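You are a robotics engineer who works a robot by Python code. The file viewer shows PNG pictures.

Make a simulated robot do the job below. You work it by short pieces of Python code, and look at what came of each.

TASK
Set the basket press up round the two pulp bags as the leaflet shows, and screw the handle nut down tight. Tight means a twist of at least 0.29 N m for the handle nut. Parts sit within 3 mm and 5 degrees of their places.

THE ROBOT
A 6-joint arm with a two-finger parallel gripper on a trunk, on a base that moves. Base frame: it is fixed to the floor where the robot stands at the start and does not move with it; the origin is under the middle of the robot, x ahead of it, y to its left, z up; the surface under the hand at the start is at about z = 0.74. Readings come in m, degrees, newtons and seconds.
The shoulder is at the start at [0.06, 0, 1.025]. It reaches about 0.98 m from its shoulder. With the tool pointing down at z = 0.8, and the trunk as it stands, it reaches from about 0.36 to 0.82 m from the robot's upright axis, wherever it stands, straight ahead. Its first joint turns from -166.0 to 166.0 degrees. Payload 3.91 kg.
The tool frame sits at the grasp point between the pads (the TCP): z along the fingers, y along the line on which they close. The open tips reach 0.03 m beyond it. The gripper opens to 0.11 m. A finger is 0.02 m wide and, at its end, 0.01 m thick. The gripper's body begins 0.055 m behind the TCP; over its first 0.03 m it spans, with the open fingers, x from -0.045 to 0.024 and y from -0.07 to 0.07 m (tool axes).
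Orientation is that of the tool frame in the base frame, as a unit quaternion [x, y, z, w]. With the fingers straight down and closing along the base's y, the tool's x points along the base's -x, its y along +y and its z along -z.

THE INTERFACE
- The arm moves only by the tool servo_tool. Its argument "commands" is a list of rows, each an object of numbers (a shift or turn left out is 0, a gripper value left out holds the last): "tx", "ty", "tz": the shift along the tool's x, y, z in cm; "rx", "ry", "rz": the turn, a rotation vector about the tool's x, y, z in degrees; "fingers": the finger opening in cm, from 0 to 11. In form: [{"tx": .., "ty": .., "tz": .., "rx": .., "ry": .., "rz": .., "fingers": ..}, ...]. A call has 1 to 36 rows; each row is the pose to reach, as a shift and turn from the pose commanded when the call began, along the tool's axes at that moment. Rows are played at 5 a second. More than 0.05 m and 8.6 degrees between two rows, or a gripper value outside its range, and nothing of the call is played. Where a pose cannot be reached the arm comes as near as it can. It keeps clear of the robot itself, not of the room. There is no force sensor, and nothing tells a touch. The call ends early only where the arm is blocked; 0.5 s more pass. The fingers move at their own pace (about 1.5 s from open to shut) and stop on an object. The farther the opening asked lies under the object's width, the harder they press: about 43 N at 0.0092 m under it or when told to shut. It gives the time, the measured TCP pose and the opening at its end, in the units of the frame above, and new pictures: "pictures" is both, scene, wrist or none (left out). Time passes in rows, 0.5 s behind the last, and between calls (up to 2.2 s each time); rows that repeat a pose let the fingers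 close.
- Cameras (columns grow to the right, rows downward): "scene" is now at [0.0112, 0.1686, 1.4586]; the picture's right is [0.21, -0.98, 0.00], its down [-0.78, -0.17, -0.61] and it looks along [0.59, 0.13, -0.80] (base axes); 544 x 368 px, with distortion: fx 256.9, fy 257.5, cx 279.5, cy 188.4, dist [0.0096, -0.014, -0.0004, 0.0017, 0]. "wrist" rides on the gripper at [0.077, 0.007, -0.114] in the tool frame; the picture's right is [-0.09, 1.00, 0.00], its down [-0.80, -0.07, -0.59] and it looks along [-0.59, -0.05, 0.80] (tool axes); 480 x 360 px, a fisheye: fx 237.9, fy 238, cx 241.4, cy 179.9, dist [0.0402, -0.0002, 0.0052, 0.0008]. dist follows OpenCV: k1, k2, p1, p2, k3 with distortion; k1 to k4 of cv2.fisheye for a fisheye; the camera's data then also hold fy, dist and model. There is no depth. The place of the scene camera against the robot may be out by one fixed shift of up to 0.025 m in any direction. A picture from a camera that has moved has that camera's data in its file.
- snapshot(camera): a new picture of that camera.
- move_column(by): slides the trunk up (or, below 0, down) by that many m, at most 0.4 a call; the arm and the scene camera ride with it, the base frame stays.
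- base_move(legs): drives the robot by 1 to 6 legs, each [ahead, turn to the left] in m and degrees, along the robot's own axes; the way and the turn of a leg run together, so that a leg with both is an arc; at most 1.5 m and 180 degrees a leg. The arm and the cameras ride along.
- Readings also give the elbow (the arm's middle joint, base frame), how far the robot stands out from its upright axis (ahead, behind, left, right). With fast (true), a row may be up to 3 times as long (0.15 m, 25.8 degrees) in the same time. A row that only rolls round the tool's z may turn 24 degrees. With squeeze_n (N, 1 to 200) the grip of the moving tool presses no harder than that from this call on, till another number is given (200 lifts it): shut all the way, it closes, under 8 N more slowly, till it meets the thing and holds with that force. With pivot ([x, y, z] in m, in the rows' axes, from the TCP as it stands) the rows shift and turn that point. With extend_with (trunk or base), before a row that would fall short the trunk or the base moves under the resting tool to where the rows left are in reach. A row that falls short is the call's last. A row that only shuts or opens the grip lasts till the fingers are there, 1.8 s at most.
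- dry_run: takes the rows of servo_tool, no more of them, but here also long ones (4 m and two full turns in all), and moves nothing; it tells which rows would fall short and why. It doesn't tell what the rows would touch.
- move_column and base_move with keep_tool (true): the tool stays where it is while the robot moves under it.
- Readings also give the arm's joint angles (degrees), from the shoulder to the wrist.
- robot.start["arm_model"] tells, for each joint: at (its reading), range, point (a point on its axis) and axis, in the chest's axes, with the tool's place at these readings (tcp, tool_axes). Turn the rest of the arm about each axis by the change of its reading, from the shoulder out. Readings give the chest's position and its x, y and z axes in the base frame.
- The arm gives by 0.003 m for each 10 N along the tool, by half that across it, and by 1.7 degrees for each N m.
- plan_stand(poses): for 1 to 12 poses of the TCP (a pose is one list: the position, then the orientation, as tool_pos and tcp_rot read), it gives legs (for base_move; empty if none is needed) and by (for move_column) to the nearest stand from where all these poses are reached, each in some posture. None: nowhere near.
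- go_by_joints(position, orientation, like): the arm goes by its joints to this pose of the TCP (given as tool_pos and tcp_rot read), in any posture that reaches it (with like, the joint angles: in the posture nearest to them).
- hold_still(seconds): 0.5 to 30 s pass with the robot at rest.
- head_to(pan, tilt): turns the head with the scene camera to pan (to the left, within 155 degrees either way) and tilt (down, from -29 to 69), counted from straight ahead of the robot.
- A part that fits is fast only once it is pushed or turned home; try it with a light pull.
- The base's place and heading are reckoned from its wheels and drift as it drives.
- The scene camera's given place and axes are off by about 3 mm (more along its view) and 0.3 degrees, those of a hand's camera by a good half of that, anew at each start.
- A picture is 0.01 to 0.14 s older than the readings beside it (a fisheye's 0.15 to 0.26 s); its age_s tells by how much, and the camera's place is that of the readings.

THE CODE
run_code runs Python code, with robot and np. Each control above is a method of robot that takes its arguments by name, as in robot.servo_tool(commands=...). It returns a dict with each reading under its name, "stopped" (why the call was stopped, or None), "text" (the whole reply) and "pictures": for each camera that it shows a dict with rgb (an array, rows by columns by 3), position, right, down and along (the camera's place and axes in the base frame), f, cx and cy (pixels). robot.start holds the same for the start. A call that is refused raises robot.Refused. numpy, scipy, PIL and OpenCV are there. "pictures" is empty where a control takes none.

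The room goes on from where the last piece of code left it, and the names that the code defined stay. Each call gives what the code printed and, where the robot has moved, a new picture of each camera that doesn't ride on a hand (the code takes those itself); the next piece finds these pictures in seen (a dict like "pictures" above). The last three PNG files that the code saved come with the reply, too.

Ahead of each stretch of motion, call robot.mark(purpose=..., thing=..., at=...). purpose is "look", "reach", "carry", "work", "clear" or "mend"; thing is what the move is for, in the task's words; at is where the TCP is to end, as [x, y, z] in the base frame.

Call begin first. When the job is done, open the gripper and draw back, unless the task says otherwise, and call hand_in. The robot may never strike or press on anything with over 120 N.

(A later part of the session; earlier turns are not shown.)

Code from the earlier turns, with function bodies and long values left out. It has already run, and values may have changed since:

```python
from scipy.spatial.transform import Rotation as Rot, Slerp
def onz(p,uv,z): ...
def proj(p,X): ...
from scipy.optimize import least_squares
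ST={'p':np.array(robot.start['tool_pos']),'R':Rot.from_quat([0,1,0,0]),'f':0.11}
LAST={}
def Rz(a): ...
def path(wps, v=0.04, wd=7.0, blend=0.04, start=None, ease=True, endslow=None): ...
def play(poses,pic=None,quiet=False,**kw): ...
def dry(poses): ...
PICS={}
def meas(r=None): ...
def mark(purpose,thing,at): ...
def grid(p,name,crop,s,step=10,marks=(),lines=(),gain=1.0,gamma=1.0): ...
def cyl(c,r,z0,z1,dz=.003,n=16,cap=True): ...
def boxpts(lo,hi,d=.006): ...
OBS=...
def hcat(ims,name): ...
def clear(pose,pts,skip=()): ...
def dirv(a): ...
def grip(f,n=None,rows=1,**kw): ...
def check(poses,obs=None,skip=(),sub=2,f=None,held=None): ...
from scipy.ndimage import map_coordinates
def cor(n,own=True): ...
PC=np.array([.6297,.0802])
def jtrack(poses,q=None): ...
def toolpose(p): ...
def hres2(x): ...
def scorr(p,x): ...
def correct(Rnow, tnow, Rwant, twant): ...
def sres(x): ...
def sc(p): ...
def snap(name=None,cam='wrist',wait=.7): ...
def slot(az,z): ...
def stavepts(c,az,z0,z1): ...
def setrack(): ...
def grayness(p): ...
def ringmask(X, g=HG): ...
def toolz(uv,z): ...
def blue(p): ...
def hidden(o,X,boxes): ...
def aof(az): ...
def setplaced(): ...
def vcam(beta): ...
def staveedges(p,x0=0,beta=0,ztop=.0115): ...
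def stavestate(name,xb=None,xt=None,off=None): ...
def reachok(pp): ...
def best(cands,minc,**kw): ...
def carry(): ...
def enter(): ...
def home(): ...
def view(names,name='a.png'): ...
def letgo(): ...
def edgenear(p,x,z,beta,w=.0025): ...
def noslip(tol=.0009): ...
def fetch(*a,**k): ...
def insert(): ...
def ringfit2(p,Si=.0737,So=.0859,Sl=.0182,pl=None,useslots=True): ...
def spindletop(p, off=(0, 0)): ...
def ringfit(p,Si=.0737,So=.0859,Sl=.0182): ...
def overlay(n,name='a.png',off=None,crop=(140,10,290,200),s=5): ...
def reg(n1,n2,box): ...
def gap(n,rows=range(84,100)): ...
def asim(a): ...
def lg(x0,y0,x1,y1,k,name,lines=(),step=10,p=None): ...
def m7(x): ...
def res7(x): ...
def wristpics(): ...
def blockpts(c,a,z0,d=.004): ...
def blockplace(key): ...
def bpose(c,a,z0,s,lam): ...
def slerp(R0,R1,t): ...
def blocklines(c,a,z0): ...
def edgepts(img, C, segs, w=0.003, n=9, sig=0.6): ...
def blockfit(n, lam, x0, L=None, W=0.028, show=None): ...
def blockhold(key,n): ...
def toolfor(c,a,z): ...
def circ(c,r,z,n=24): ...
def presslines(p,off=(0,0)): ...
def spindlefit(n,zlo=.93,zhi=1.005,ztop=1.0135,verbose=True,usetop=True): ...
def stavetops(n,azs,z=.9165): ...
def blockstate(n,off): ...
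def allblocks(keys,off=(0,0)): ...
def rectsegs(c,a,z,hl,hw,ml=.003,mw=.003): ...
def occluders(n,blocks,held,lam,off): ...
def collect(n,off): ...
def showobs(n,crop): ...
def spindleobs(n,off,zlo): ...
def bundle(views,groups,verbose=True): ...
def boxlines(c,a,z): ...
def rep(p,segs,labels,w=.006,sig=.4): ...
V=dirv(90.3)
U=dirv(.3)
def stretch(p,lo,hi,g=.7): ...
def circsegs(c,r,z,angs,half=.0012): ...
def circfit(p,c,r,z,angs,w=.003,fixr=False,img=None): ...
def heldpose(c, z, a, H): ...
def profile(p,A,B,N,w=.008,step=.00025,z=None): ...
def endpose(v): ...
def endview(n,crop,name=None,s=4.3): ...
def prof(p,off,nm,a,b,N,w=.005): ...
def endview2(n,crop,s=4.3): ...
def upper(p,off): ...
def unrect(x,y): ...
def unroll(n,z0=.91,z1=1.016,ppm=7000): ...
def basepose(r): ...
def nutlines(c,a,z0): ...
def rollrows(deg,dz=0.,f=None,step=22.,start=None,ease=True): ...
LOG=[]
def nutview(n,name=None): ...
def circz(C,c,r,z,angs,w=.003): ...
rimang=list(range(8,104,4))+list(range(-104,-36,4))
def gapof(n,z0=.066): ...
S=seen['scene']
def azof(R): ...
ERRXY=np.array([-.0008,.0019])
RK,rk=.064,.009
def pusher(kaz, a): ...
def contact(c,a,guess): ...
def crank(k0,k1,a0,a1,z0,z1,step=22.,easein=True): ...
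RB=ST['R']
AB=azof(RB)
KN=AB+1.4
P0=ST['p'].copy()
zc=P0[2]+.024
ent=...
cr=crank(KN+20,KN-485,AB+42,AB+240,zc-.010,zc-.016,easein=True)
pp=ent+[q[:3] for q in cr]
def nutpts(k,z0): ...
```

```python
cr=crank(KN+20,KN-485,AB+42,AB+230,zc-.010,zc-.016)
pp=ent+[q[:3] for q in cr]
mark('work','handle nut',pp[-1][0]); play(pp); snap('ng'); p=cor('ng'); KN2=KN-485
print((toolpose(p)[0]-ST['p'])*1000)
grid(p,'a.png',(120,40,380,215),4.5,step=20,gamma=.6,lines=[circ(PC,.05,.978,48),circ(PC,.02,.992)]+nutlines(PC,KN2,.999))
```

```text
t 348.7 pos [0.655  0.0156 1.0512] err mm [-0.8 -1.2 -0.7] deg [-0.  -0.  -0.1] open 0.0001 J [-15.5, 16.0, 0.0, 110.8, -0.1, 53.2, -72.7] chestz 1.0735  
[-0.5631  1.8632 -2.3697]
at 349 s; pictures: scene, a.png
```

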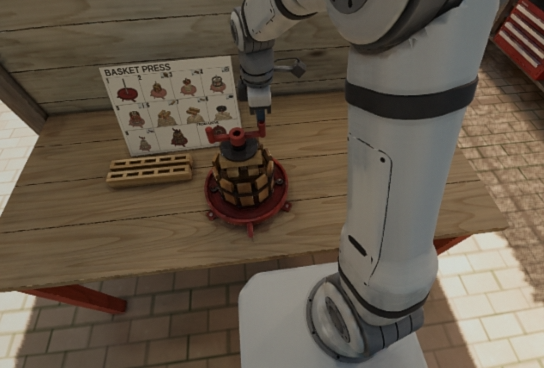

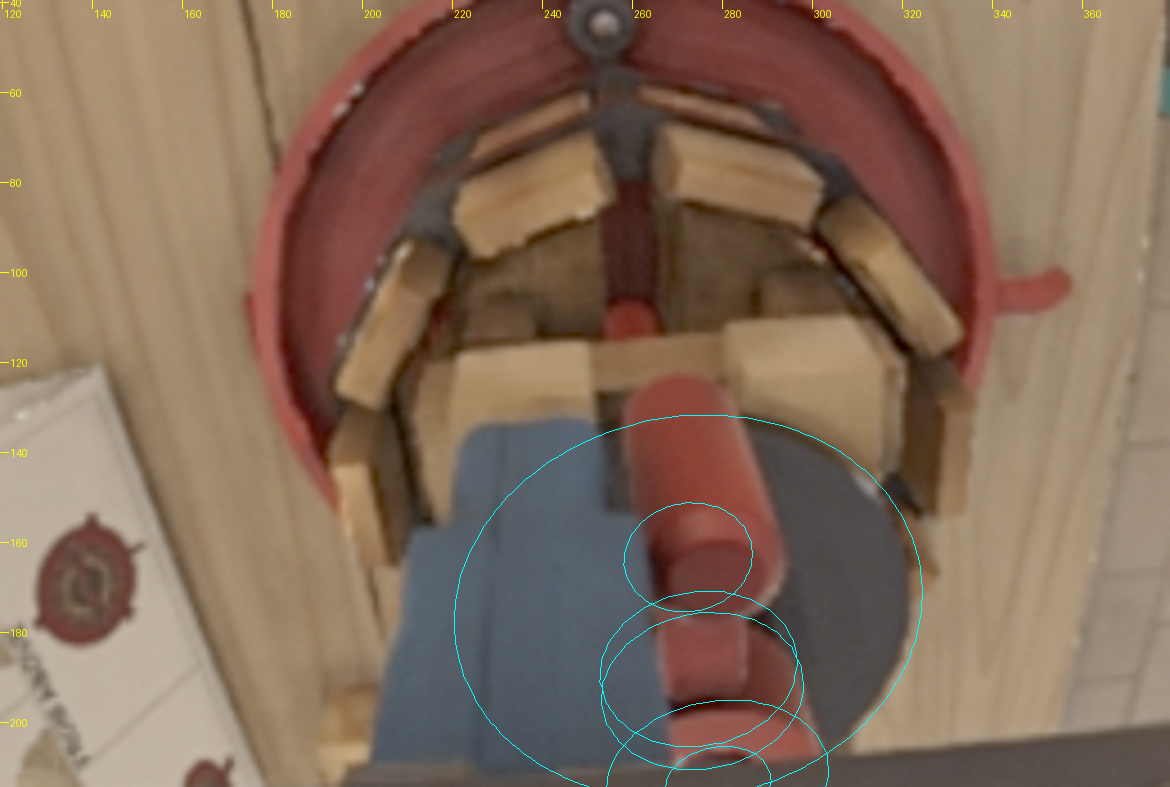

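```python
snap('s_ng',cam='scene'); S=PICS['s_ng']
rim=circfit(p,PC,.0501,.978,list(range(150,256,4)),w=.004,fixr=True); off=rim[0]-PC; print('plate',off*1000,rim[1:])
for z0 in(.996,.998,1.0,1.002):
    h=circfit(p,PC+off,.02,z0+.026,list(range(215,272,5)),w=.003,fixr=True); print(z0,'hub',np.round((h[0]-PC-off)*1000,1),h[2:])
hcat([grid(S,None,(200,115,275,175),8,step=10,gamma=.55),grid(p,None,(255,145,325,212),7,step=10,gamma=.55,lines=[circ(PC+off,.05,.978,48),circ(PC+off,.02,.992),circ(PC+off,.02,1.0),circ(PC+off,.02,1.026)])],'a.png')
```

```text
plate [ 1.9633 -1.0062] (0.0501, np.float64(0.71), 50)
0.996 hub [-2.9 -0. ] (np.float64(0.82), 20)
0.998 hub [-10.1   5.5] (np.float64(0.91), 13)
1.0 hub [-2.6  2.1] (np.float64(0.5), 22)
1.002 hub [-2.3  0.3] (np.float64(0.63), 22)
at 349 s; pictures: a.png
```

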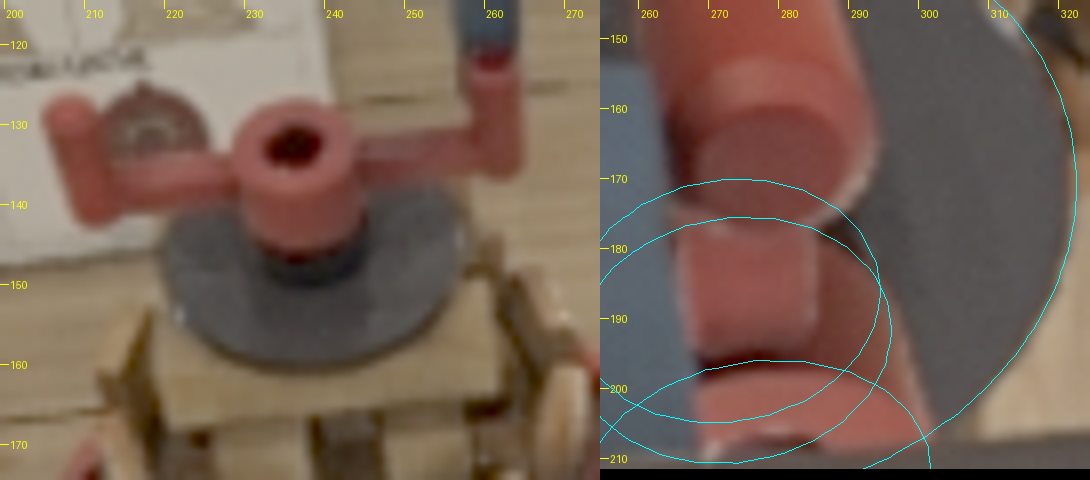

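```python
KN2=KN-485; a1=AB+230; z1=ST['p'][2]
cr=crank(KN2,KN2-285,a1,a1+15,z1,z1-.0035); pp=[q[:3] for q in cr]; print(len(pp),dry(pp))
mark('work','handle nut',pp[-1][0]); play(pp); snap('nh'); p=cor('nh'); KN3=KN2-285; print(KN3%360,(toolpose(p)[0]-ST['p'])*1000)
grid(p,'a.png',(215,40,415,215),5.5,step=20,gamma=.55,lines=[circ(PC,.05,.978,48),circ(PC,.02,.992),circ(PC,.02,.978)]+nutlines(PC,KN3-5,.997))
grid(p,'b.png',(215,40,415,215),5.5,step=20,gamma=.55)
```

```text
15 every row is in reach
t 352.8 pos [0.6989 0.0882 1.0488] err mm [-1.9  0.2  0.4] deg [0.1 0.1 0. ] open 0.0001 J [-21.7, 24.4, 0.0, 98.6, 0.1, 57.0, -81.7] chestz 1.0735  
350.4000000000001 [-2.718   2.4753 -0.4147]
at 353 s; pictures: scene, a.png, b.png
```

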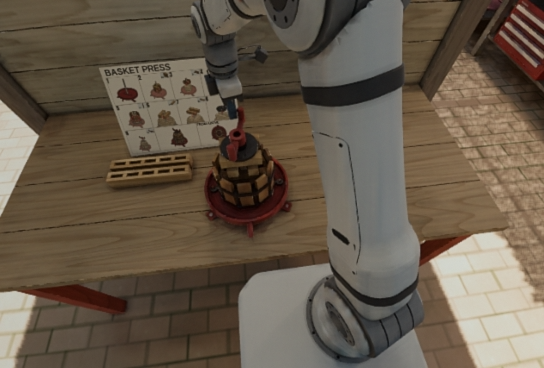

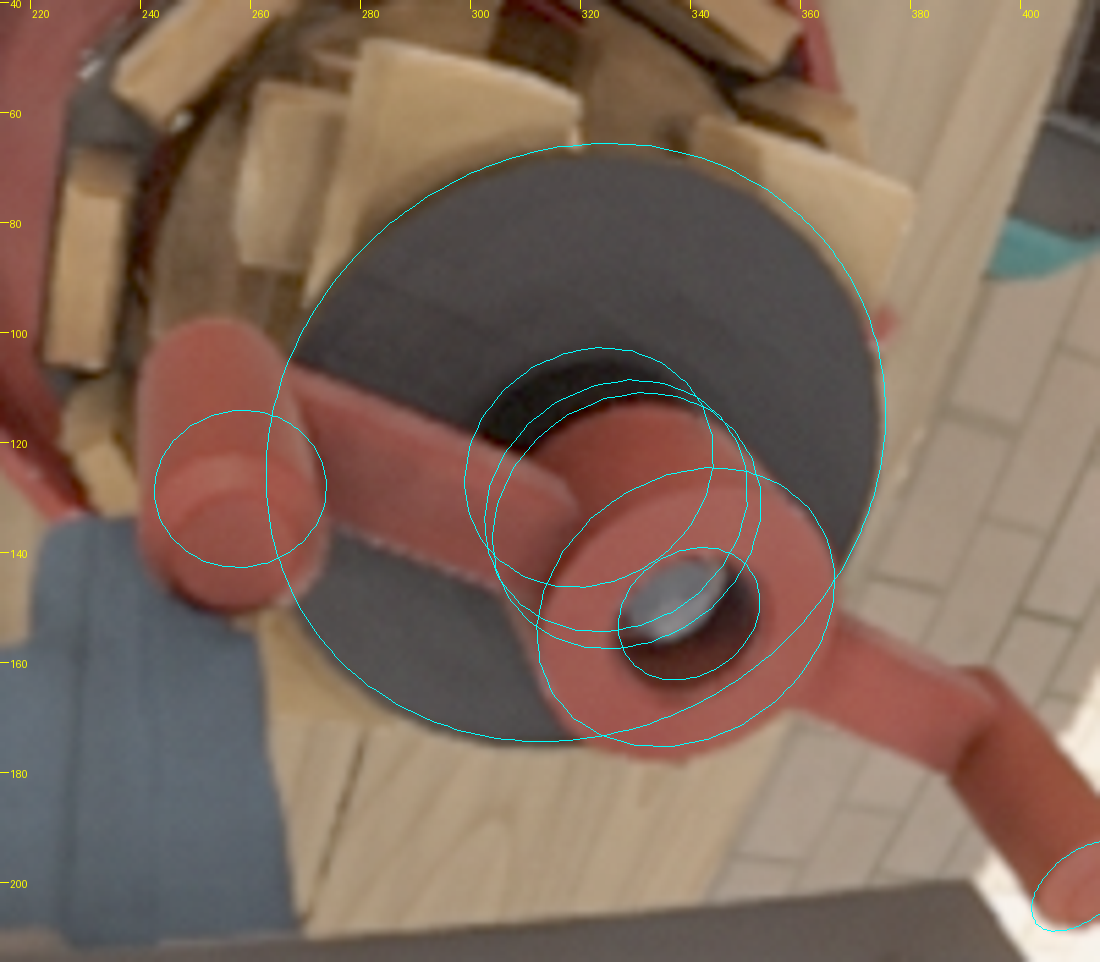

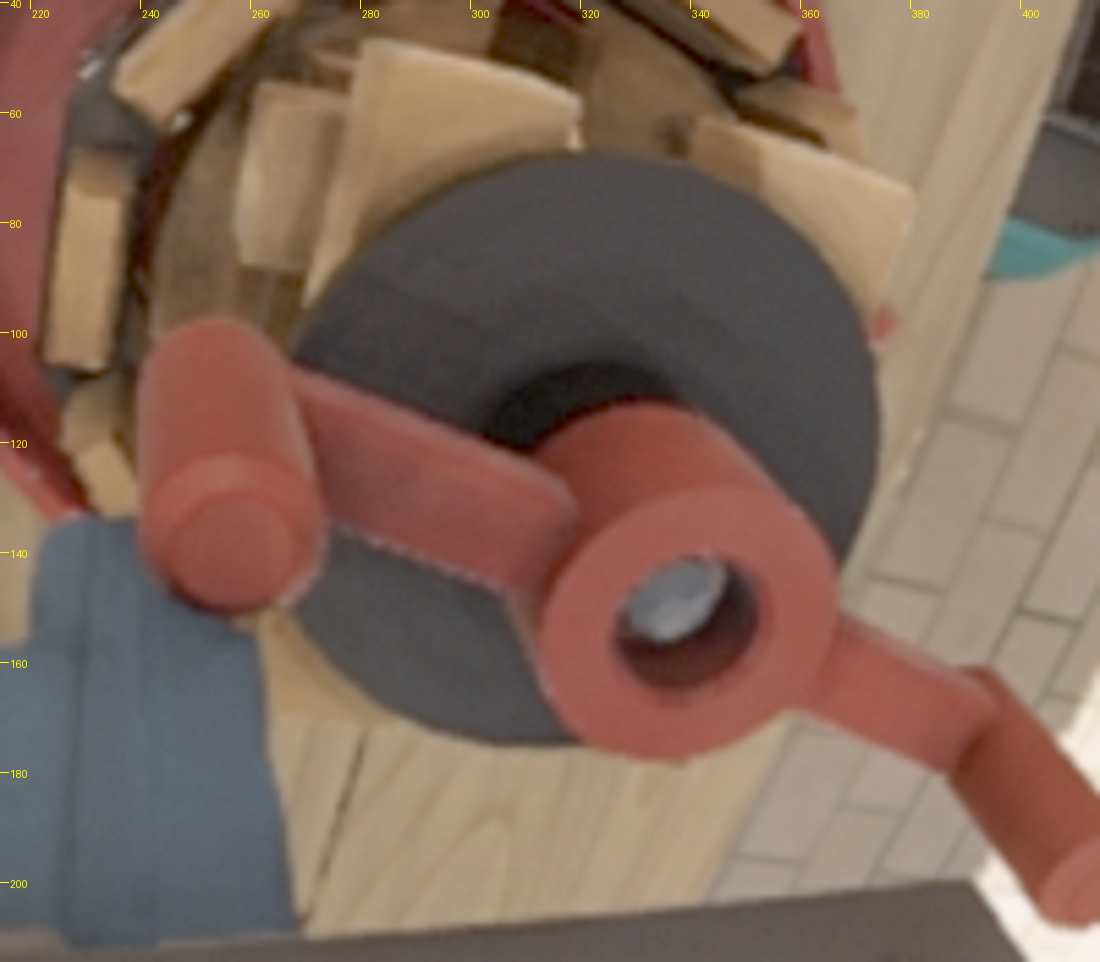

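```python
def arcpts(p,c,r,z,angs,w): return np.array([q for k,q,g in edgepts(p['rgb'],p,circsegs(c,r,z,angs),w)])
rim=circfit(p,PC,.05,.978,list(range(180,345,5))+list(range(30,80,5)),w=.003); print('plate',(rim[0]-PC)*1000,rim[1:])
c0=rim[0]
top_=circz(p,c0,.02,1.0245,list(range(0,360,8)),.0025); print('nut top',top_[0]-np.r_[PC*1000,0],top_[1:])
def zfit(p,c,r,z,angs,w):
    for ww in(w,w*.6):
        Q=arcpts(p,c,r,z,angs,ww); o=least_squares(lambda x:(np.linalg.norm(onz(p,Q,x[0])[:,:2]-c,axis=1)-r)*1000,[z],x_scale=.001,loss='soft_l1',f_scale=.2); z=o.x[0]
    return round(z*1000,1),round(o.fun.std(),2),len(Q)
for zt_ in(1.022,1.024,1.026):
    c=circfit(p,c0,.02,zt_,range(0,360,8),w=.003); ax=c[0]
    print(zt_,'axis',np.round((ax-PC)*1000,1),'r %.2f'%(c[1]*1000),'| nut bottom',zfit(p,ax,c[1],zt_-.026,range(260,335,4),.002),'| spindle top',zfit(p,ax,.0059,zt_-.01,range(70,170,6),.0015),'| washer hub base',zfit(p,c0,.02,.978,range(270,340,4),.002))
print(p['position']-np.r_[PC,0])
for n in('m4d','m1c','m3c'):
    q=cor(n); s_=circfit(q,PC,.0059,1.0147,range(0,360,20),w=.003); r_=circfit(q,s_[0],.05,.978,range(0,360,6),w=.002); cam=q['position'][:2]-PC; a_=np.degrees(np.arctan2(cam[1],cam[0]))
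    print(n,'plate-spindle',np.round((r_[0]-s_[0])*1000,1),'R %.2f'%(r_[1]*1000),r_[2:],'hub top z',zfit(q,r_[0],.02,.992,np.arange(a_-50,a_+50,5),.002),'hub base z',zfit(q,r_[0],.02,.978,np.arange(a_-35,a_+35,5),.0012))
```

```text
plate [0.976  1.1558] (np.float64(0.05040770822136097), np.float64(0.57), 82)
nut top [  -1.     2.  1022.6] (np.float64(0.4), 83)
1.022 axis [-1.3  2.3] r 20.10 | nut bottom (np.float64(995.5), np.float64(0.1), 38) | spindle top (np.float64(1013.3), np.float64(0.17), 34) | washer hub base (np.float64(980.7), np.float64(0.38), 36)
1.024 axis [-0.2  1.3] r 19.81 | nut bottom (np.float64(997.9), np.float64(0.1), 38) | spindle top (np.float64(1015.3), np.float64(0.2), 34) | washer hub base (np.float64(980.7), np.float64(0.38), 36)
1.026 axis [1.  0.4] r 19.51 | nut bottom (np.float64(1000.3), np.float64(0.09), 38) | spindle top (np.float64(1017.3), np.float64(0.18), 34) | washer hub base (np.float64(980.7), np.float64(0.38), 36)
[ 0.0779 -0.0638  1.1573]
m4d plate-spindle [0.4 0.7] R 50.00 (np.float64(0.3), 88) hub top z (np.float64(992.3), np.float64(0.07), 40) hub base z (np.float64(978.6), np.float64(0.11), 28)
m1c plate-spindle [-1.2 -0.3] R 50.60 (np.float64(0.2), 81) hub top z (np.float64(990.1), np.float64(0.17), 40) hub base z (np.float64(975.8), np.float64(0.26), 27)
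m3c plate-spindle [-0.8  0.2] R 50.18 (np.float64(0.21), 79) hub top z (np.float64(992.1), np.float64(0.17), 40) hub base z (np.float64(991.7), np.float64(0.19), 28)
at 353 s; pictures: none, as the robot has not moved
```

```python
a2=a1+15; z1=ST['p'][2]
cr=crank(KN3,KN3-180,a2,366,z1,z1-.002,step=19); pp=[q[:3] for q in cr]; print(len(pp),dry(pp),np.round(jtrack(pp)[:,5]))
mark('work','handle nut',pp[-1][0]); play(pp); snap('ni'); p=cor('ni'); KN4=KN3-180; print(KN4%360,(toolpose(p)[0]-ST['p'])*1000,p['position']-np.r_[PC,0])
grid(p,'a.png',(130,0,340,180),5.3,step=20,gamma=.55,lines=[circ(PC,.05,.978,48)]+nutlines(PC,KN4-3,.9955))
```

```text
12 every row is in reach [ -84.  -91. -102. -112. -121. -129. -136. -143. -149. -154. -157. -158.]
t 355.7 pos [0.5592 0.0707 1.0458] err mm [-1.2  1.2 -0.6] deg [ 0.2 -0.3 -0. ] open 0.0001 J [-27.0, 7.6, 0.0, 123.3, 0.1, 48.7, -158.4] chestz 1.0735  
170.4000000000001 [-2.591   2.1749 -0.0666] [ 0.0023 -0.0099  1.1559]
at 356 s; pictures: scene, a.png
```

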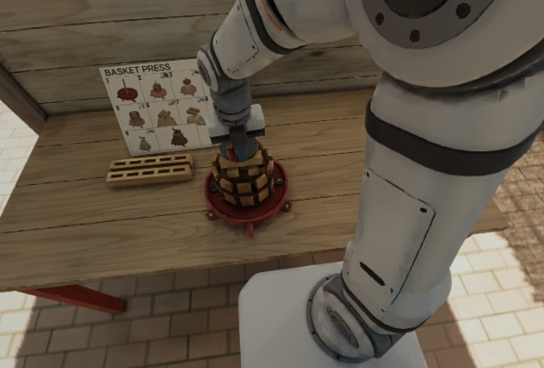

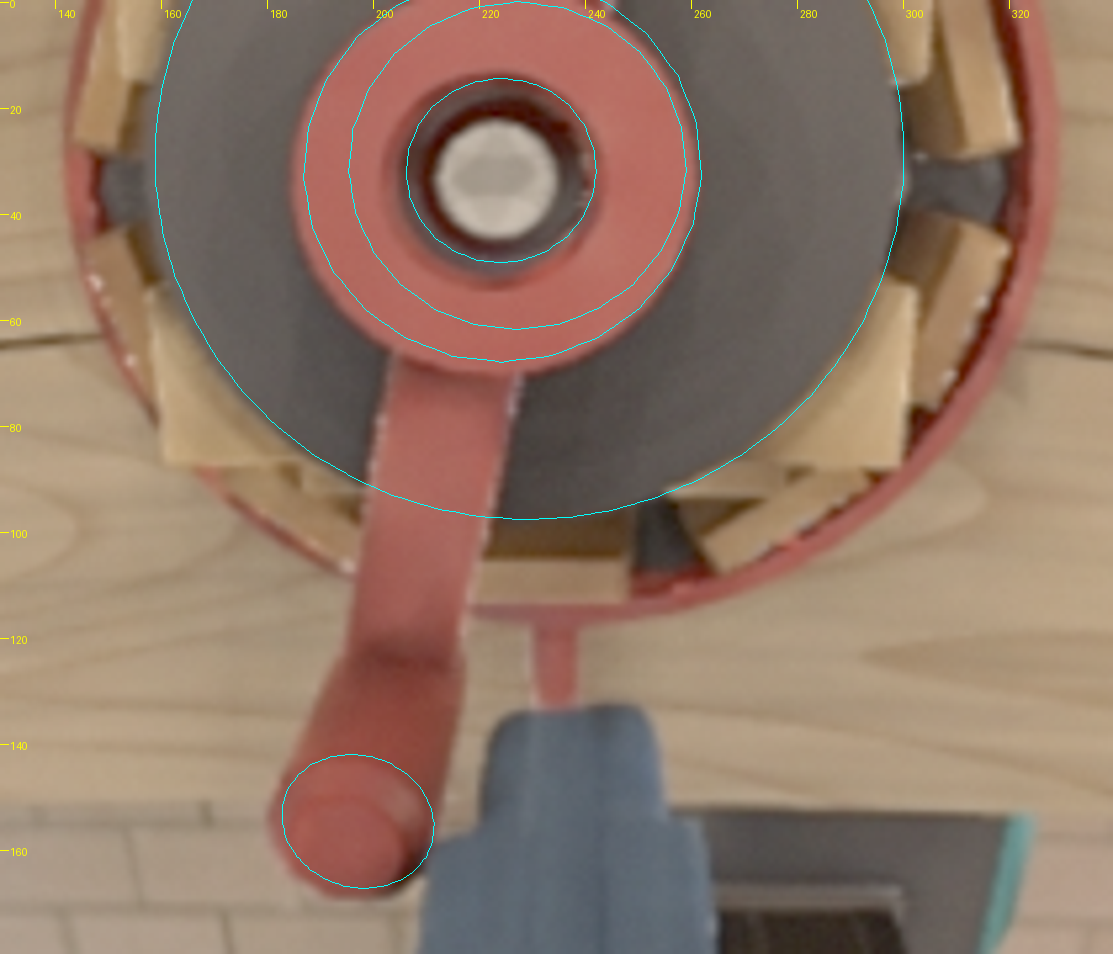

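```python
s_=circfit(p,PC+[-.0015,.0005],.0059,1.0147,range(0,360,10),w=.0015); n_=circfit(p,s_[0],.0204,1.019,list(range(45,150,5))+list(range(190,320,5)),w=.002); r_=circfit(p,s_[0],.05,.978,list(range(66,155,4))+list(range(185,295,4)),w=.002)
print('spindle',(s_[0]-PC)*1000,s_[1:],'\nnut',(n_[0]-s_[0])*1000,n_[1:],'\nplate',(r_[0]-s_[0])*1000,r_[1:])
off=s_[0]-PC
prof(p,off,'b2 outer L',(-.042,.036,.971),(-.042,.052,.971),U); prof(p,off,'b2 outer R',(-.042,-.036,.971),(-.042,-.052,.971),U)
prof(p,off,'b2 inner R',(-.014,-.0505,.971),(-.014,-.053,.971),U); prof(p,off,'b4 inner R',(.014,-.0505,.971),(.014,-.053,.971),U); prof(p,off,'b4 inner L',(.014,.0505,.971),(.014,.053,.971),U)
prof(p,off,'b2 L end',(-.02,.0545,.971),(-.039,.0545,.971),V); prof(p,off,'b2 R end',(-.02,-.0545,.971),(-.039,-.0545,.971),V)
prof(p,off,'b1 near end',(-.0545,.031,.943),(-.0545,.039,.943),U); prof(p,off,'b3 near end',(-.0545,-.028,.943),(-.0545,-.038,.943),U)
q=cor('nh'); dn=n_[0]-s_[0]; dw=r_[0]-s_[0]
for zt_ in(1.022,1.024):
    c=circfit(q,c0,.02,zt_,range(0,360,8),w=.003); ax=c[0]
    print(zt_,'r %.2f'%(c[1]*1000),'| nut bottom',zfit(q,ax,c[1],zt_-.026,range(260,335,4),.002),'| spindle top',zfit(q,ax-dn,.0059,zt_-.009,range(70,170,6),.0015),'| washer base',zfit(q,ax-dn+dw,.02,zt_-.045,range(270,340,4),.0015),'| rim far',zfit(q,ax-dn+dw,.05,zt_-.045,list(range(30,80,5))+list(range(180,215,5)),.002))
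```

```text
spindle [-1.0344  0.8099] (np.float64(0.00605518990656232), np.float64(0.08), 72) 
nut [-0.1358  0.1742] (np.float64(0.020411005142312307), np.float64(0.07), 94) 
plate [1.3686 0.1707] (np.float64(0.05060723893854248), np.float64(0.32), 90)
   b2 outer L [(-3.7, 0.47), (-1.7, -0.95), (0.5, 4.58), (2.3, -1.07)]
   b2 outer R [(-4.5, -0.65), (-1.7, -1.48), (0.5, 5.26)]
   b2 inner R [(-2.5, -0.89), (0.0, -6.56), (3.8, -0.45)]
   b4 inner R [(0.5, 10.63), (2.8, 1.86)]
   b4 inner L [(0.3, -1.64), (2.5, 6.2)]
   b2 L end [(-2.0, 1.71), (0.0, -7.08), (2.0, 1.77)]
   b2 R end [(-3.5, -1.54), (-1.2, 12.23), (0.8, -1.78)]
   b1 near end [(-4.2, -2.17), (0.5, 2.83), (2.5, -1.66), (4.5, -1.39)]
   b3 near end [(-3.0, -1.95), (-0.2, 7.46), (4.5, -1.88)]
1.022 r 20.10 | nut bottom (np.float64(995.5), np.float64(0.1), 38) | spindle top (np.float64(1013.6), np.float64(0.18), 34) | washer base (np.float64(977.5), np.float64(0.27), 32) | rim far (np.float64(978.1), np.float64(0.41), 34)
1.024 r 19.81 | nut bottom (np.float64(997.9), np.float64(0.1), 38) | spindle top (np.float64(1015.6), np.float64(0.18), 34) | washer base (np.float64(980.9), np.float64(0.33), 35) | rim far (np.float64(979.3), np.float64(0.5), 34)
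at 356 s; pictures: none, as the robot has not moved
```

```python
kn=circfit(p,PC+.064*dirv(167.5)[:2],.009,1.041,list(range(0,200,12)),w=.003); KN5=np.degrees(np.arctan2(*(kn[0]-s_[0])[::-1])); print('knob az',KN5)
def yawto(a): return RB*Rot.from_euler('z',-(a-AB),degrees=True)
CC=PC+[.0016,-.0017]; P0=ST['p'].copy(); zc=1.0605; a3=369.
pp=[(np.r_[P0[:2]+[.001,-.004],P0[2]+.008],yawto(366),0.),(np.r_[CC+[-.055,-.013],zc],yawto(367),0.),(np.r_[CC+[-.030,-.007],zc],yawto(368),0.),(np.r_[CC+[-.010,-.002],zc],yawto(a3),.03),(np.r_[CC+[-.002,0],zc],yawto(a3),.052)]
pp+=[(np.r_[CC,zc-.0005],yawto(a3),.052)]
OBS['nut']=nutpts(KN5,.9945)+np.r_[CC-PC,0]
print([round(clear((q[0],q[1],f),OBS['nut'])[0]*1000,1) for q,f in zip(pp,[0,.015,.045,.052,.052,.052])], clear((np.r_[CC,1.033],yawto(a3),.052),OBS['nut']))
mark('reach','handle nut',np.r_[PC,1.032]); play(pp)
assert LAST['opening']>.049
play(path([(np.r_[CC,1.033],yawto(a3),.052,.012)]))
snap('nj'); p=cor('nj'); C=vcam(0)|{'rgb':p['rgb']}; print(circz(C,[0,0],.0203,.012,list(range(20,161,6))+list(range(200,341,6))))
grid(p,'a.png',(130,0,330,210),4,step=20,gamma=.7)
```

```text
knob az 168.00463913840247
[6.4, 0.6, 10.5, 11.5, 11.5, 11.3] (0.006027409304908507, 'tip+')
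t 357.3 pos [0.6314 0.0792 1.0607] err mm [0.1 0.7 0.7] deg [ 0.   0.1 -0.1] open 0.0518 J [-23.9, 15.2, 0.0, 110.4, 0.1, 54.4, -164.3] chestz 1.0735  
t 358.5 pos [0.6298 0.0801 1.0329] err mm [-1.5  1.6 -0.1] deg [ 0.   0.1 -0.1] open 0.0518 J [-23.9, 17.2, 0.0, 112.4, 0.1, 50.3, -164.3] chestz 1.0735  
(array([-0.9, -0.6, 14.4]), np.float64(0.47), 85)
at 358 s; pictures: scene, a.png
```

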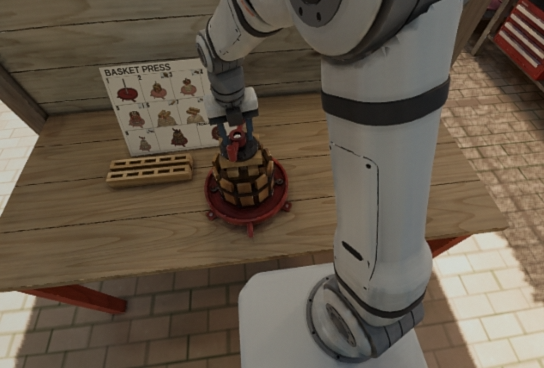

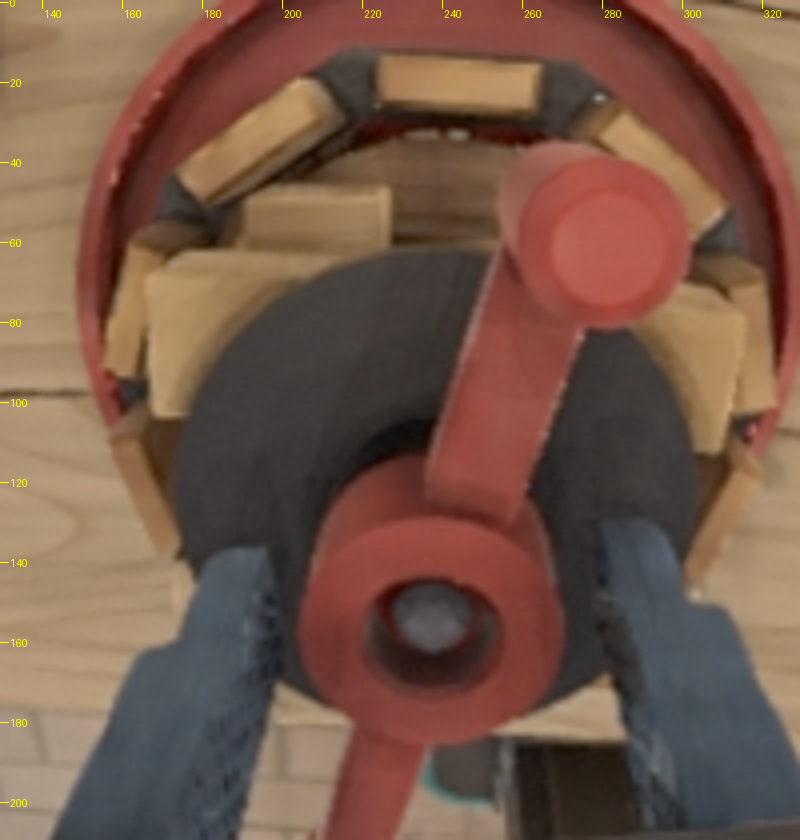

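```python
r=grip(0.0,22); mark('work','handle nut',np.r_[PC,1.030])
KA=[22.]
def twiststate(n,name='a.png'):
    snap(n); p=cor(n); C=vcam(0)|{'rgb':p['rgb']}; tp,tR=toolpose(p); m=meas()
    e=np.degrees((ST['R'].inv()*m[1]).as_rotvec()); e2=np.degrees((ST['R'].inv()*tR).as_rotvec())
    a=p['rgb'].astype(float); red=(a[...,0]-a[...,1])/(a.sum(2)+30); best_=None
    angs=np.arange(-50,50,.25); sc_=[]
    for t in angs:
        X=np.array([r_*dirv(t)+s*dirv(t+90)+[0,0,.017] for r_ in np.linspace(.028,.046,7) for s in np.linspace(-.006,.006,7)]); q=proj(C,X); sc_.append(map_coordinates(red,[q[:,1],q[:,0]],order=1).mean())
    t=angs[int(np.argmax(sc_))]
    kn=circfit(C,.063*dirv(t)[:2],.009,-.007,np.arange(-120,121,12)+t,w=.005); ka=np.degrees(np.arctan2(kn[0][1]+.0003,kn[0][0]+.0008))
    LOG.append((n,LAST['joint angles'][-1],-e[2],-e2[2],ka))
    print('  z cmd %.4f read %.4f cam %.4f | roll lag %.2f %.2f | arm %.1f knob %.2f (r %.1f rms %.2f)'%(ST['p'][2],m[0][2],tp[2],-e[2],-e2[2],t,ka,kn[1]*1000,kn[2]))
    grid(p,name,(130,0,330,210),3.5,step=20,gamma=.7)
twiststate('nk','b.png')
play(rollrows(120,.0013,step=18)); twiststate('nl')
```

```text
t 359.8 pos [0.63   0.0805 1.0331] err mm [-1.3  2.   0.1] deg [ 0.   0.1 -0.1] open 0.0368 J [-23.9, 17.2, 0.0, 112.4, 0.1, 50.3, -164.3] chestz 1.0735  
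  z cmd 1.0330 read 1.0331 cam 1.0320 | roll lag -0.08 -0.09 | arm 21.2 knob 21.42 (r 11.0 rms 1.12)
t 362.1 pos [0.6299 0.0803 1.03  ] err mm [-1.4  1.8 -1.7] deg [-0.1 -0.1  0. ] open 0.0368 J [-24.0, 17.4, 0.0, 112.4, -0.1, 50.2, -44.2] chestz 1.0735  
  z cmd 1.0317 read 1.0300 cam 1.0301 | roll lag 0.02 -0.01 | arm 21.8 knob 22.40 (r 10.5 rms 1.28)
at 362 s; pictures: scene, b.png, a.png
```

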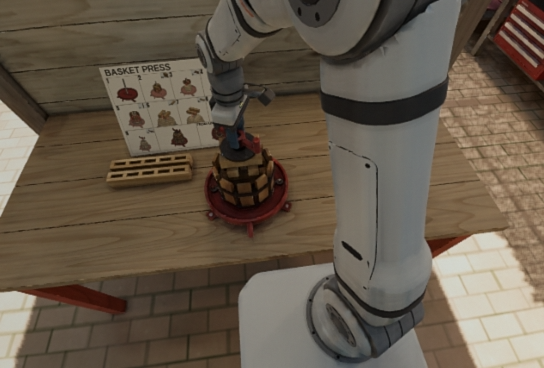

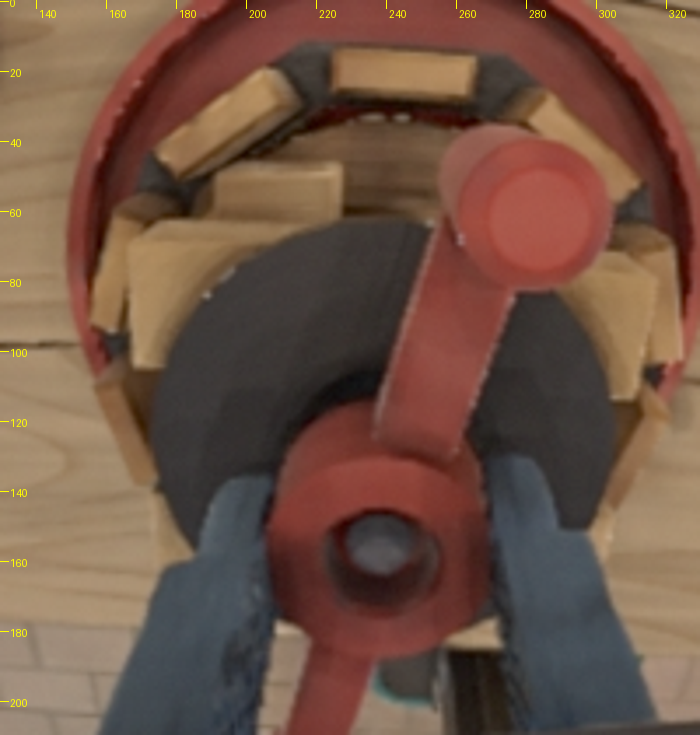

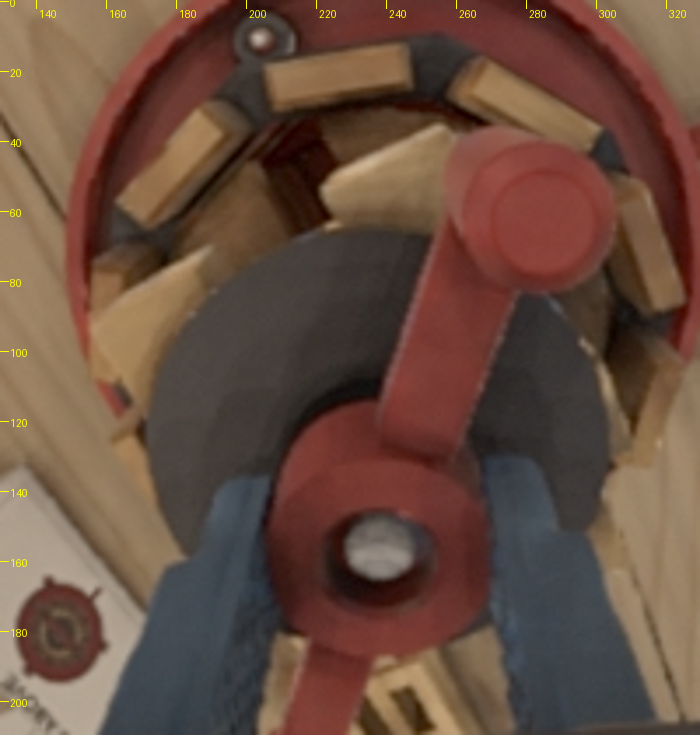

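```python
play(rollrows(50,.0006,step=16),squeeze_n=14); twiststate('nm')
```

```text
t 363.4 pos [0.6311 0.0802 1.0309] err mm [-0.2  1.7 -0.2] deg [-0.  -0.2  0.5] open 0.0368 J [-24.0, 17.4, 0.0, 112.5, -0.1, 50.0, 5.3] chestz 1.0736  
  z cmd 1.0311 read 1.0309 cam 1.0301 | roll lag 0.46 0.38 | arm 21.8 knob 22.24 (r 11.3 rms 1.25)
at 364 s; pictures: scene, a.png
```

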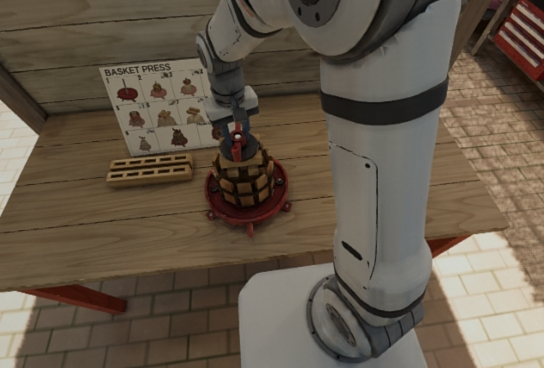

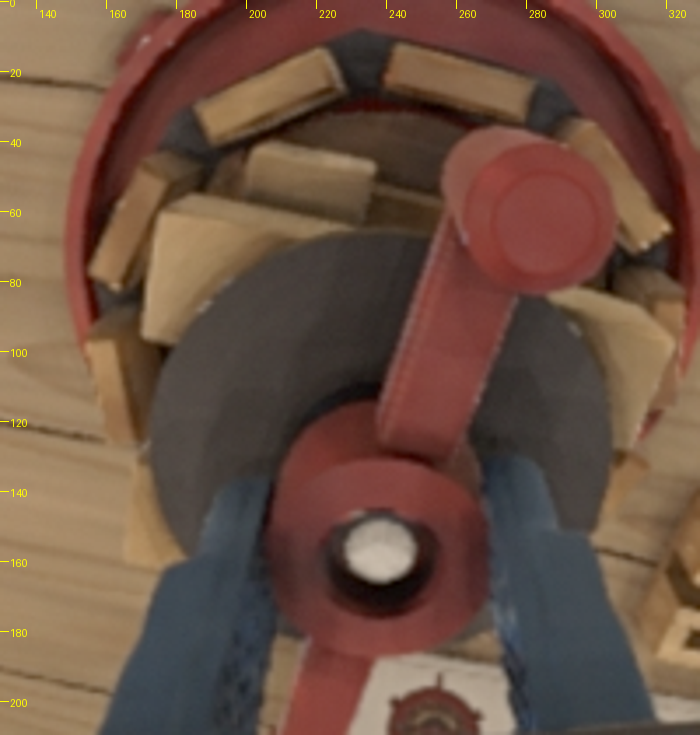

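```python
play(rollrows(25,.0002,step=10)); twiststate('nn')
```

```text
t 364.9 pos [0.6306 0.0804 1.0307] err mm [-0.7  1.9 -0.2] deg [-0.1 -0.1  0.3] open 0.0392 J [-23.9, 17.4, 0.0, 112.5, 0.1, 50.0, 30.3] chestz 1.0735  
  z cmd 1.0309 read 1.0307 cam 1.0307 | roll lag 0.34 0.33 | arm 6.2 knob 6.31 (r 9.5 rms 0.90)
at 366 s; pictures: scene, a.png
```

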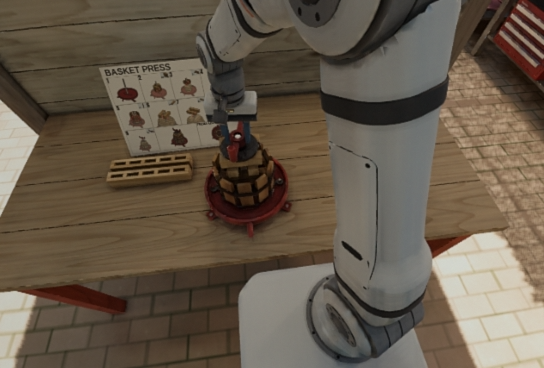

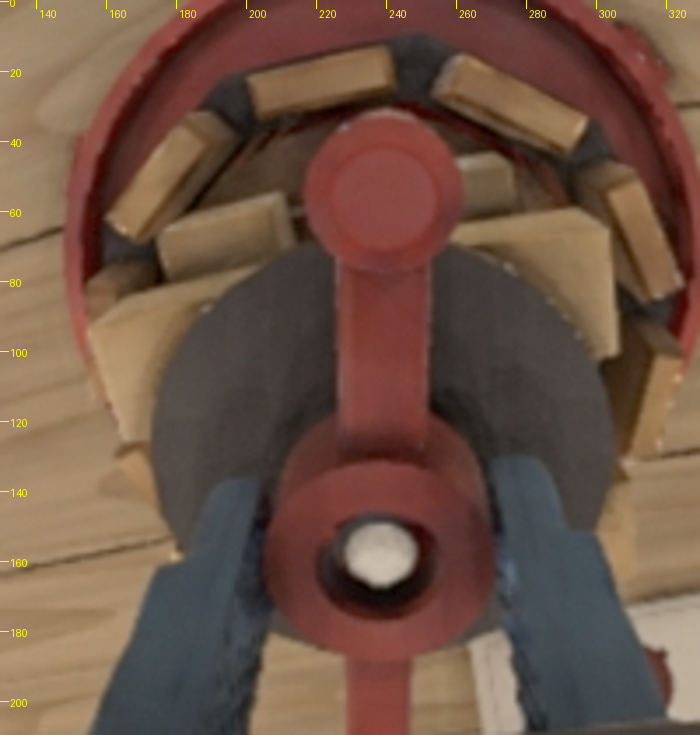

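```python
r=grip(0.0,40); twiststate('no','b.png')
play(rollrows(6,0,step=3)); twiststate('np')
```

```text
t 367.4 pos [0.6306 0.0804 1.0307] err mm [-0.7  1.9 -0.2] deg [-0.  -0.1  0.1] open 0.0395 J [-23.9, 17.4, 0.0, 112.5, 0.0, 50.1, 30.5] chestz 1.0735  
  z cmd 1.0309 read 1.0307 cam 1.0312 | roll lag 0.11 0.11 | arm 5.8 knob 6.24 (r 9.4 rms 0.77)
t 368.4 pos [0.6306 0.0804 1.0306] err mm [-0.7  1.9 -0.3] deg [0.  0.  1.6] open 0.0396 J [-23.9, 17.4, 0.0, 112.5, 0.0, 50.1, 35.1] chestz 1.0736  
  z cmd 1.0309 read 1.0306 cam 1.0311 | roll lag 1.55 1.59 | arm 3.8 knob 4.03 (r 9.5 rms 0.57)
at 368 s; pictures: scene, b.png, a.png
```

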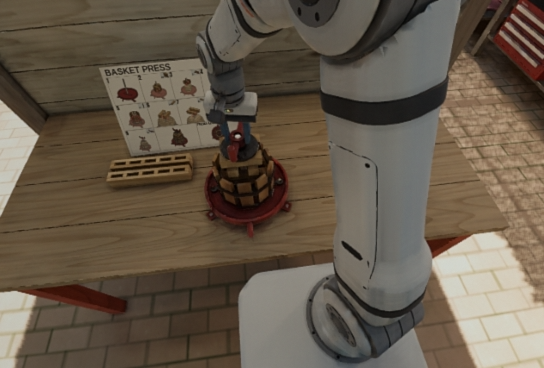

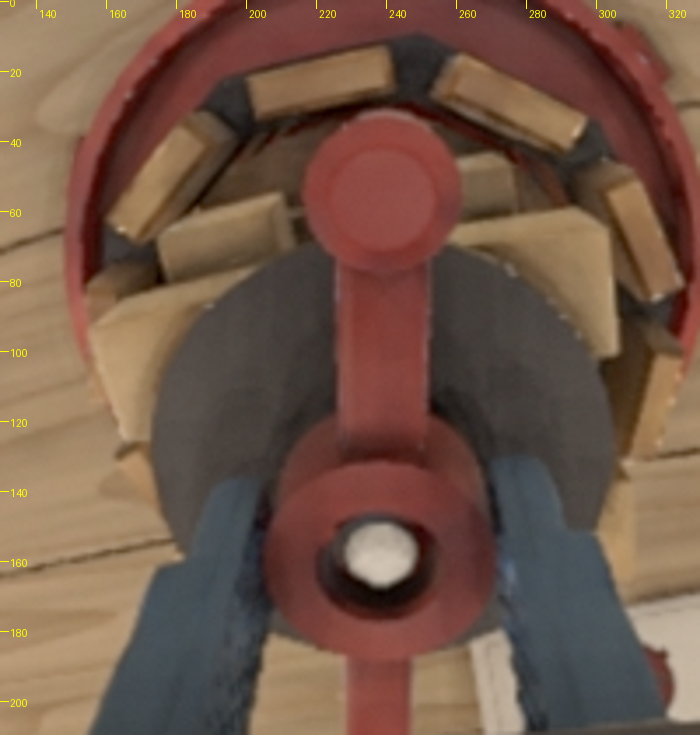

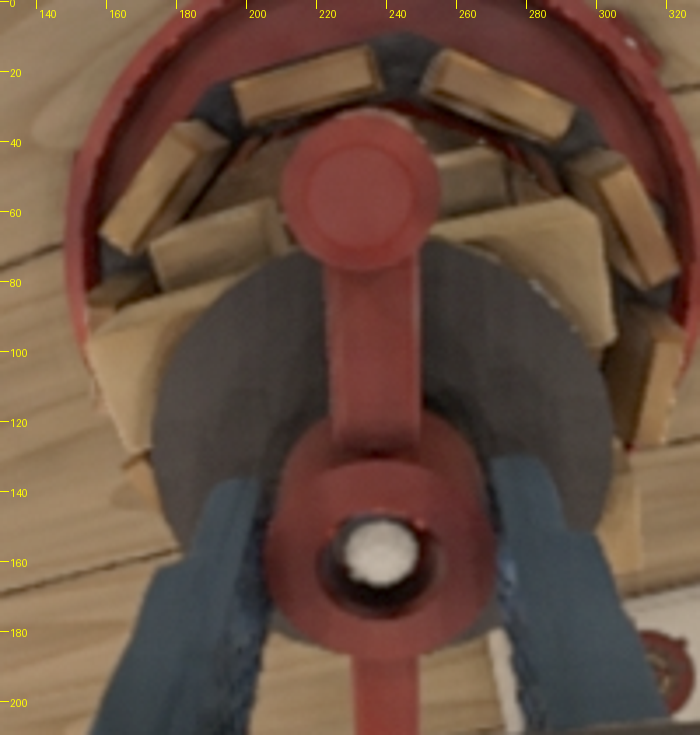

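```python
E=np.r_[PC+[.02,-.15],1.11]; mark('clear','handle nut',E)
P0=ST['p'].copy(); R1=ST['R']*Rot.from_euler('z',-1.4,degrees=True)
play([(P0,R1,.054)]); assert LAST['opening']>.05
snap('nq')
pp=path([(P0+[0,0,.075],None,None,.028),(E,None,.07)],blend=.02,v=.04)
OBS['nut']=nutpts(azof(R1)-4,.992)+np.r_[CC-PC,0]
cc=check(pp,obs=['nut','spindle','washer'],sub=4); print(cc,dry(pp)); assert all(v[0]>3 for v in cc.values())
play(pp); snap('end'); snap('s_end',cam='scene'); p=cor('end')
q=proj(p,np.r_[PC,.95]); print(q)
grid(p,'a.png',(max(0,int(q[0])-110),max(0,int(q[1])-100),min(480,int(q[0])+110),int(q[1])+100),5,step=20,gamma=.6)
grid(PICS['s_end'],'b.png',(190,105,305,245),7,step=20,gamma=.6)
hcat([grid(cor(n),None,(130,0,330,210),3,step=20,gamma=.7) for n in('np','nq')],'c.png')
```

```text
t 369.0 pos [0.6296 0.0802 1.0285] err mm [-1.7  1.7 -2.4] deg [0.  0.  0.2] open 0.0535 J [-23.9, 17.5, 0.0, 112.6, 0.0, 49.9, 35.0] chestz 1.0735  
{'nut': (7.1, 'tip+', 0), 'spindle': (17.2, 'tip+', 0), 'washer': (12.0, 'tip+', 0)} every row is in reach
t 371.4 pos [ 0.6484 -0.0706  1.1097] err mm [-1.3 -0.8 -0.3] deg [-0.  -0.1  0. ] open 0.0726 J [-5.1, 9.1, 0.0, 110.2, -0.1, 60.7, 16.3] chestz 1.0735  
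[362.9856  51.31  ]
at 371 s; pictures: scene, a.png, b.png, c.png
```

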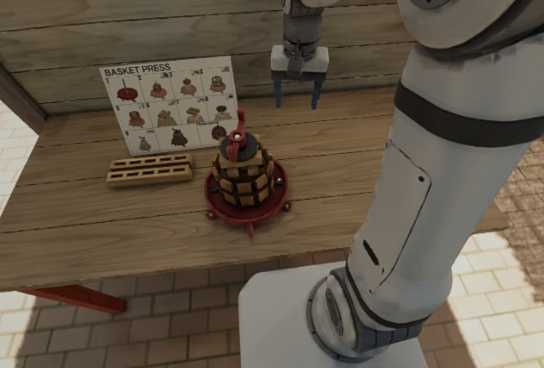

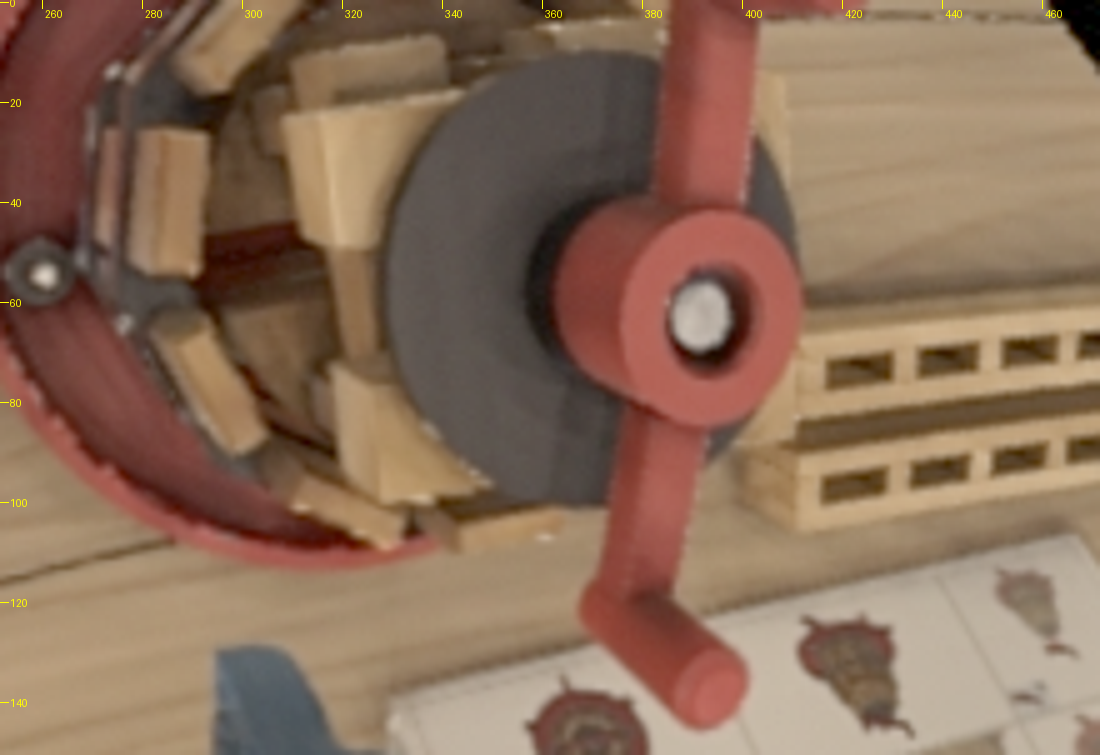

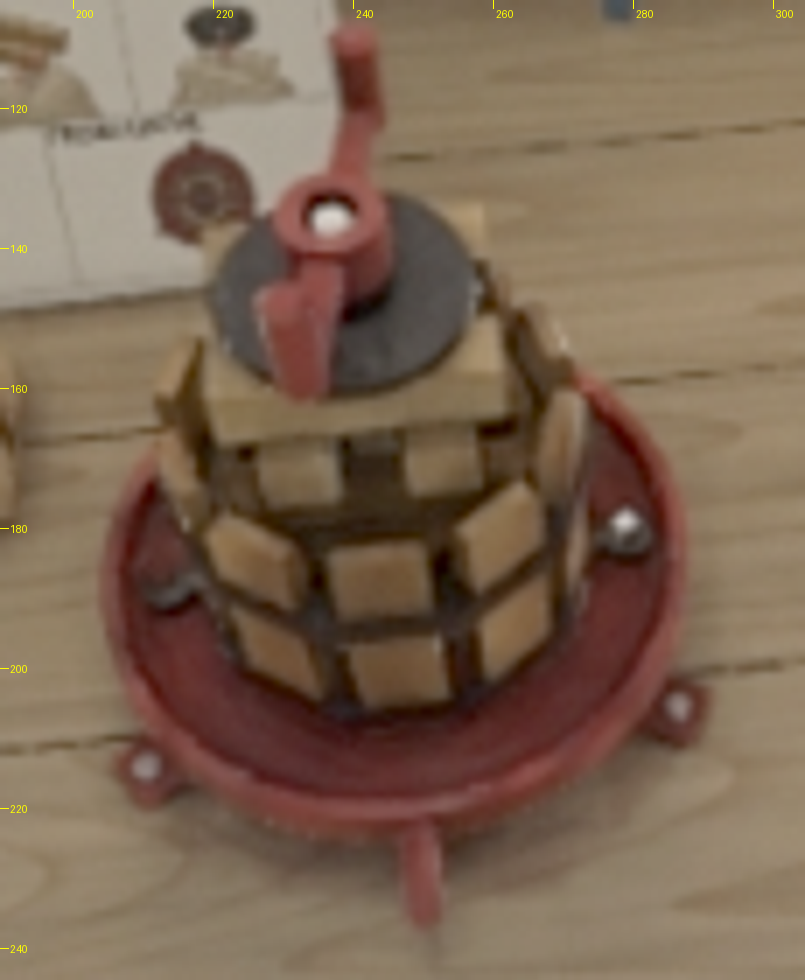

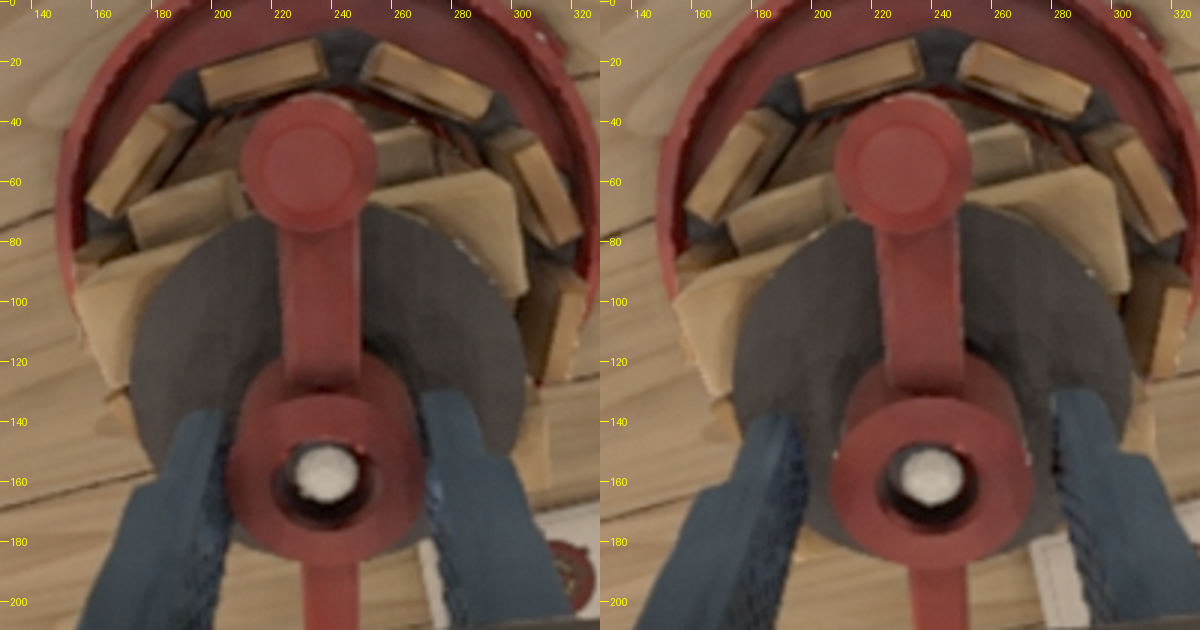

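```python
p=cor('end'); print('cam',np.round(p['position']-np.r_[PC,0],3))
s_=circfit(p,PC,.0059,1.0147,range(0,360,15),w=.003); off=s_[0]-PC; print('spindle',np.round(off*1000,1),s_[1:])
cam=p['position'][:2]-PC; a_=np.degrees(np.arctan2(cam[1],cam[0]))
print('nut top z',zfit(p,s_[0],.0201,1.018,list(np.arange(a_-60,a_+50,5))+list(np.arange(a_+130,a_+230,5)),.002),'nut bottom z',zfit(p,s_[0],.0201,.992,np.arange(a_-30,a_+50,4),.002),'plate hub base z',zfit(p,s_[0]+dw,.02,.978,np.arange(a_-25,a_+45,4),.002))
L=allblocks(['b3','b1','b2','b4'],off)+[circ(PC+off,.05,.978,48),circ(PC+off,.02,.992)]+presslines(p,off)[4:-2]
grid(p,'a.png',(255,0,435,125),6,step=20,gamma=.6,lines=L)
p=cor('nq'); s_=circfit(p,PC,.0059,1.0147,range(0,360,15),w=.003); off=s_[0]-PC; print('nq spindle',np.round(off*1000,1),s_[1:])
grid(p,'b.png',(140,0,340,200),5,step=20,gamma=.6,lines=allblocks(['b3','b1','b2','b4'],off)+[circ(PC+off,.05,.978,48)]+presslines(p,off)[4:-2])
```

```text
cam [-0.052 -0.127  1.218]
spindle [ 1.3 -1.9] (np.float64(0.005993999081372379), np.float64(0.14), 48)
nut top z (np.float64(1019.3), np.float64(0.36), 79) nut bottom z (np.float64(993.4), np.float64(0.24), 40) plate hub base z (np.float64(977.3), np.float64(0.22), 36)
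nq spindle [0.7 1.7] (np.float64(0.006096098147089653), np.float64(0.13), 48)
at 371 s; pictures: a.png, b.png
```

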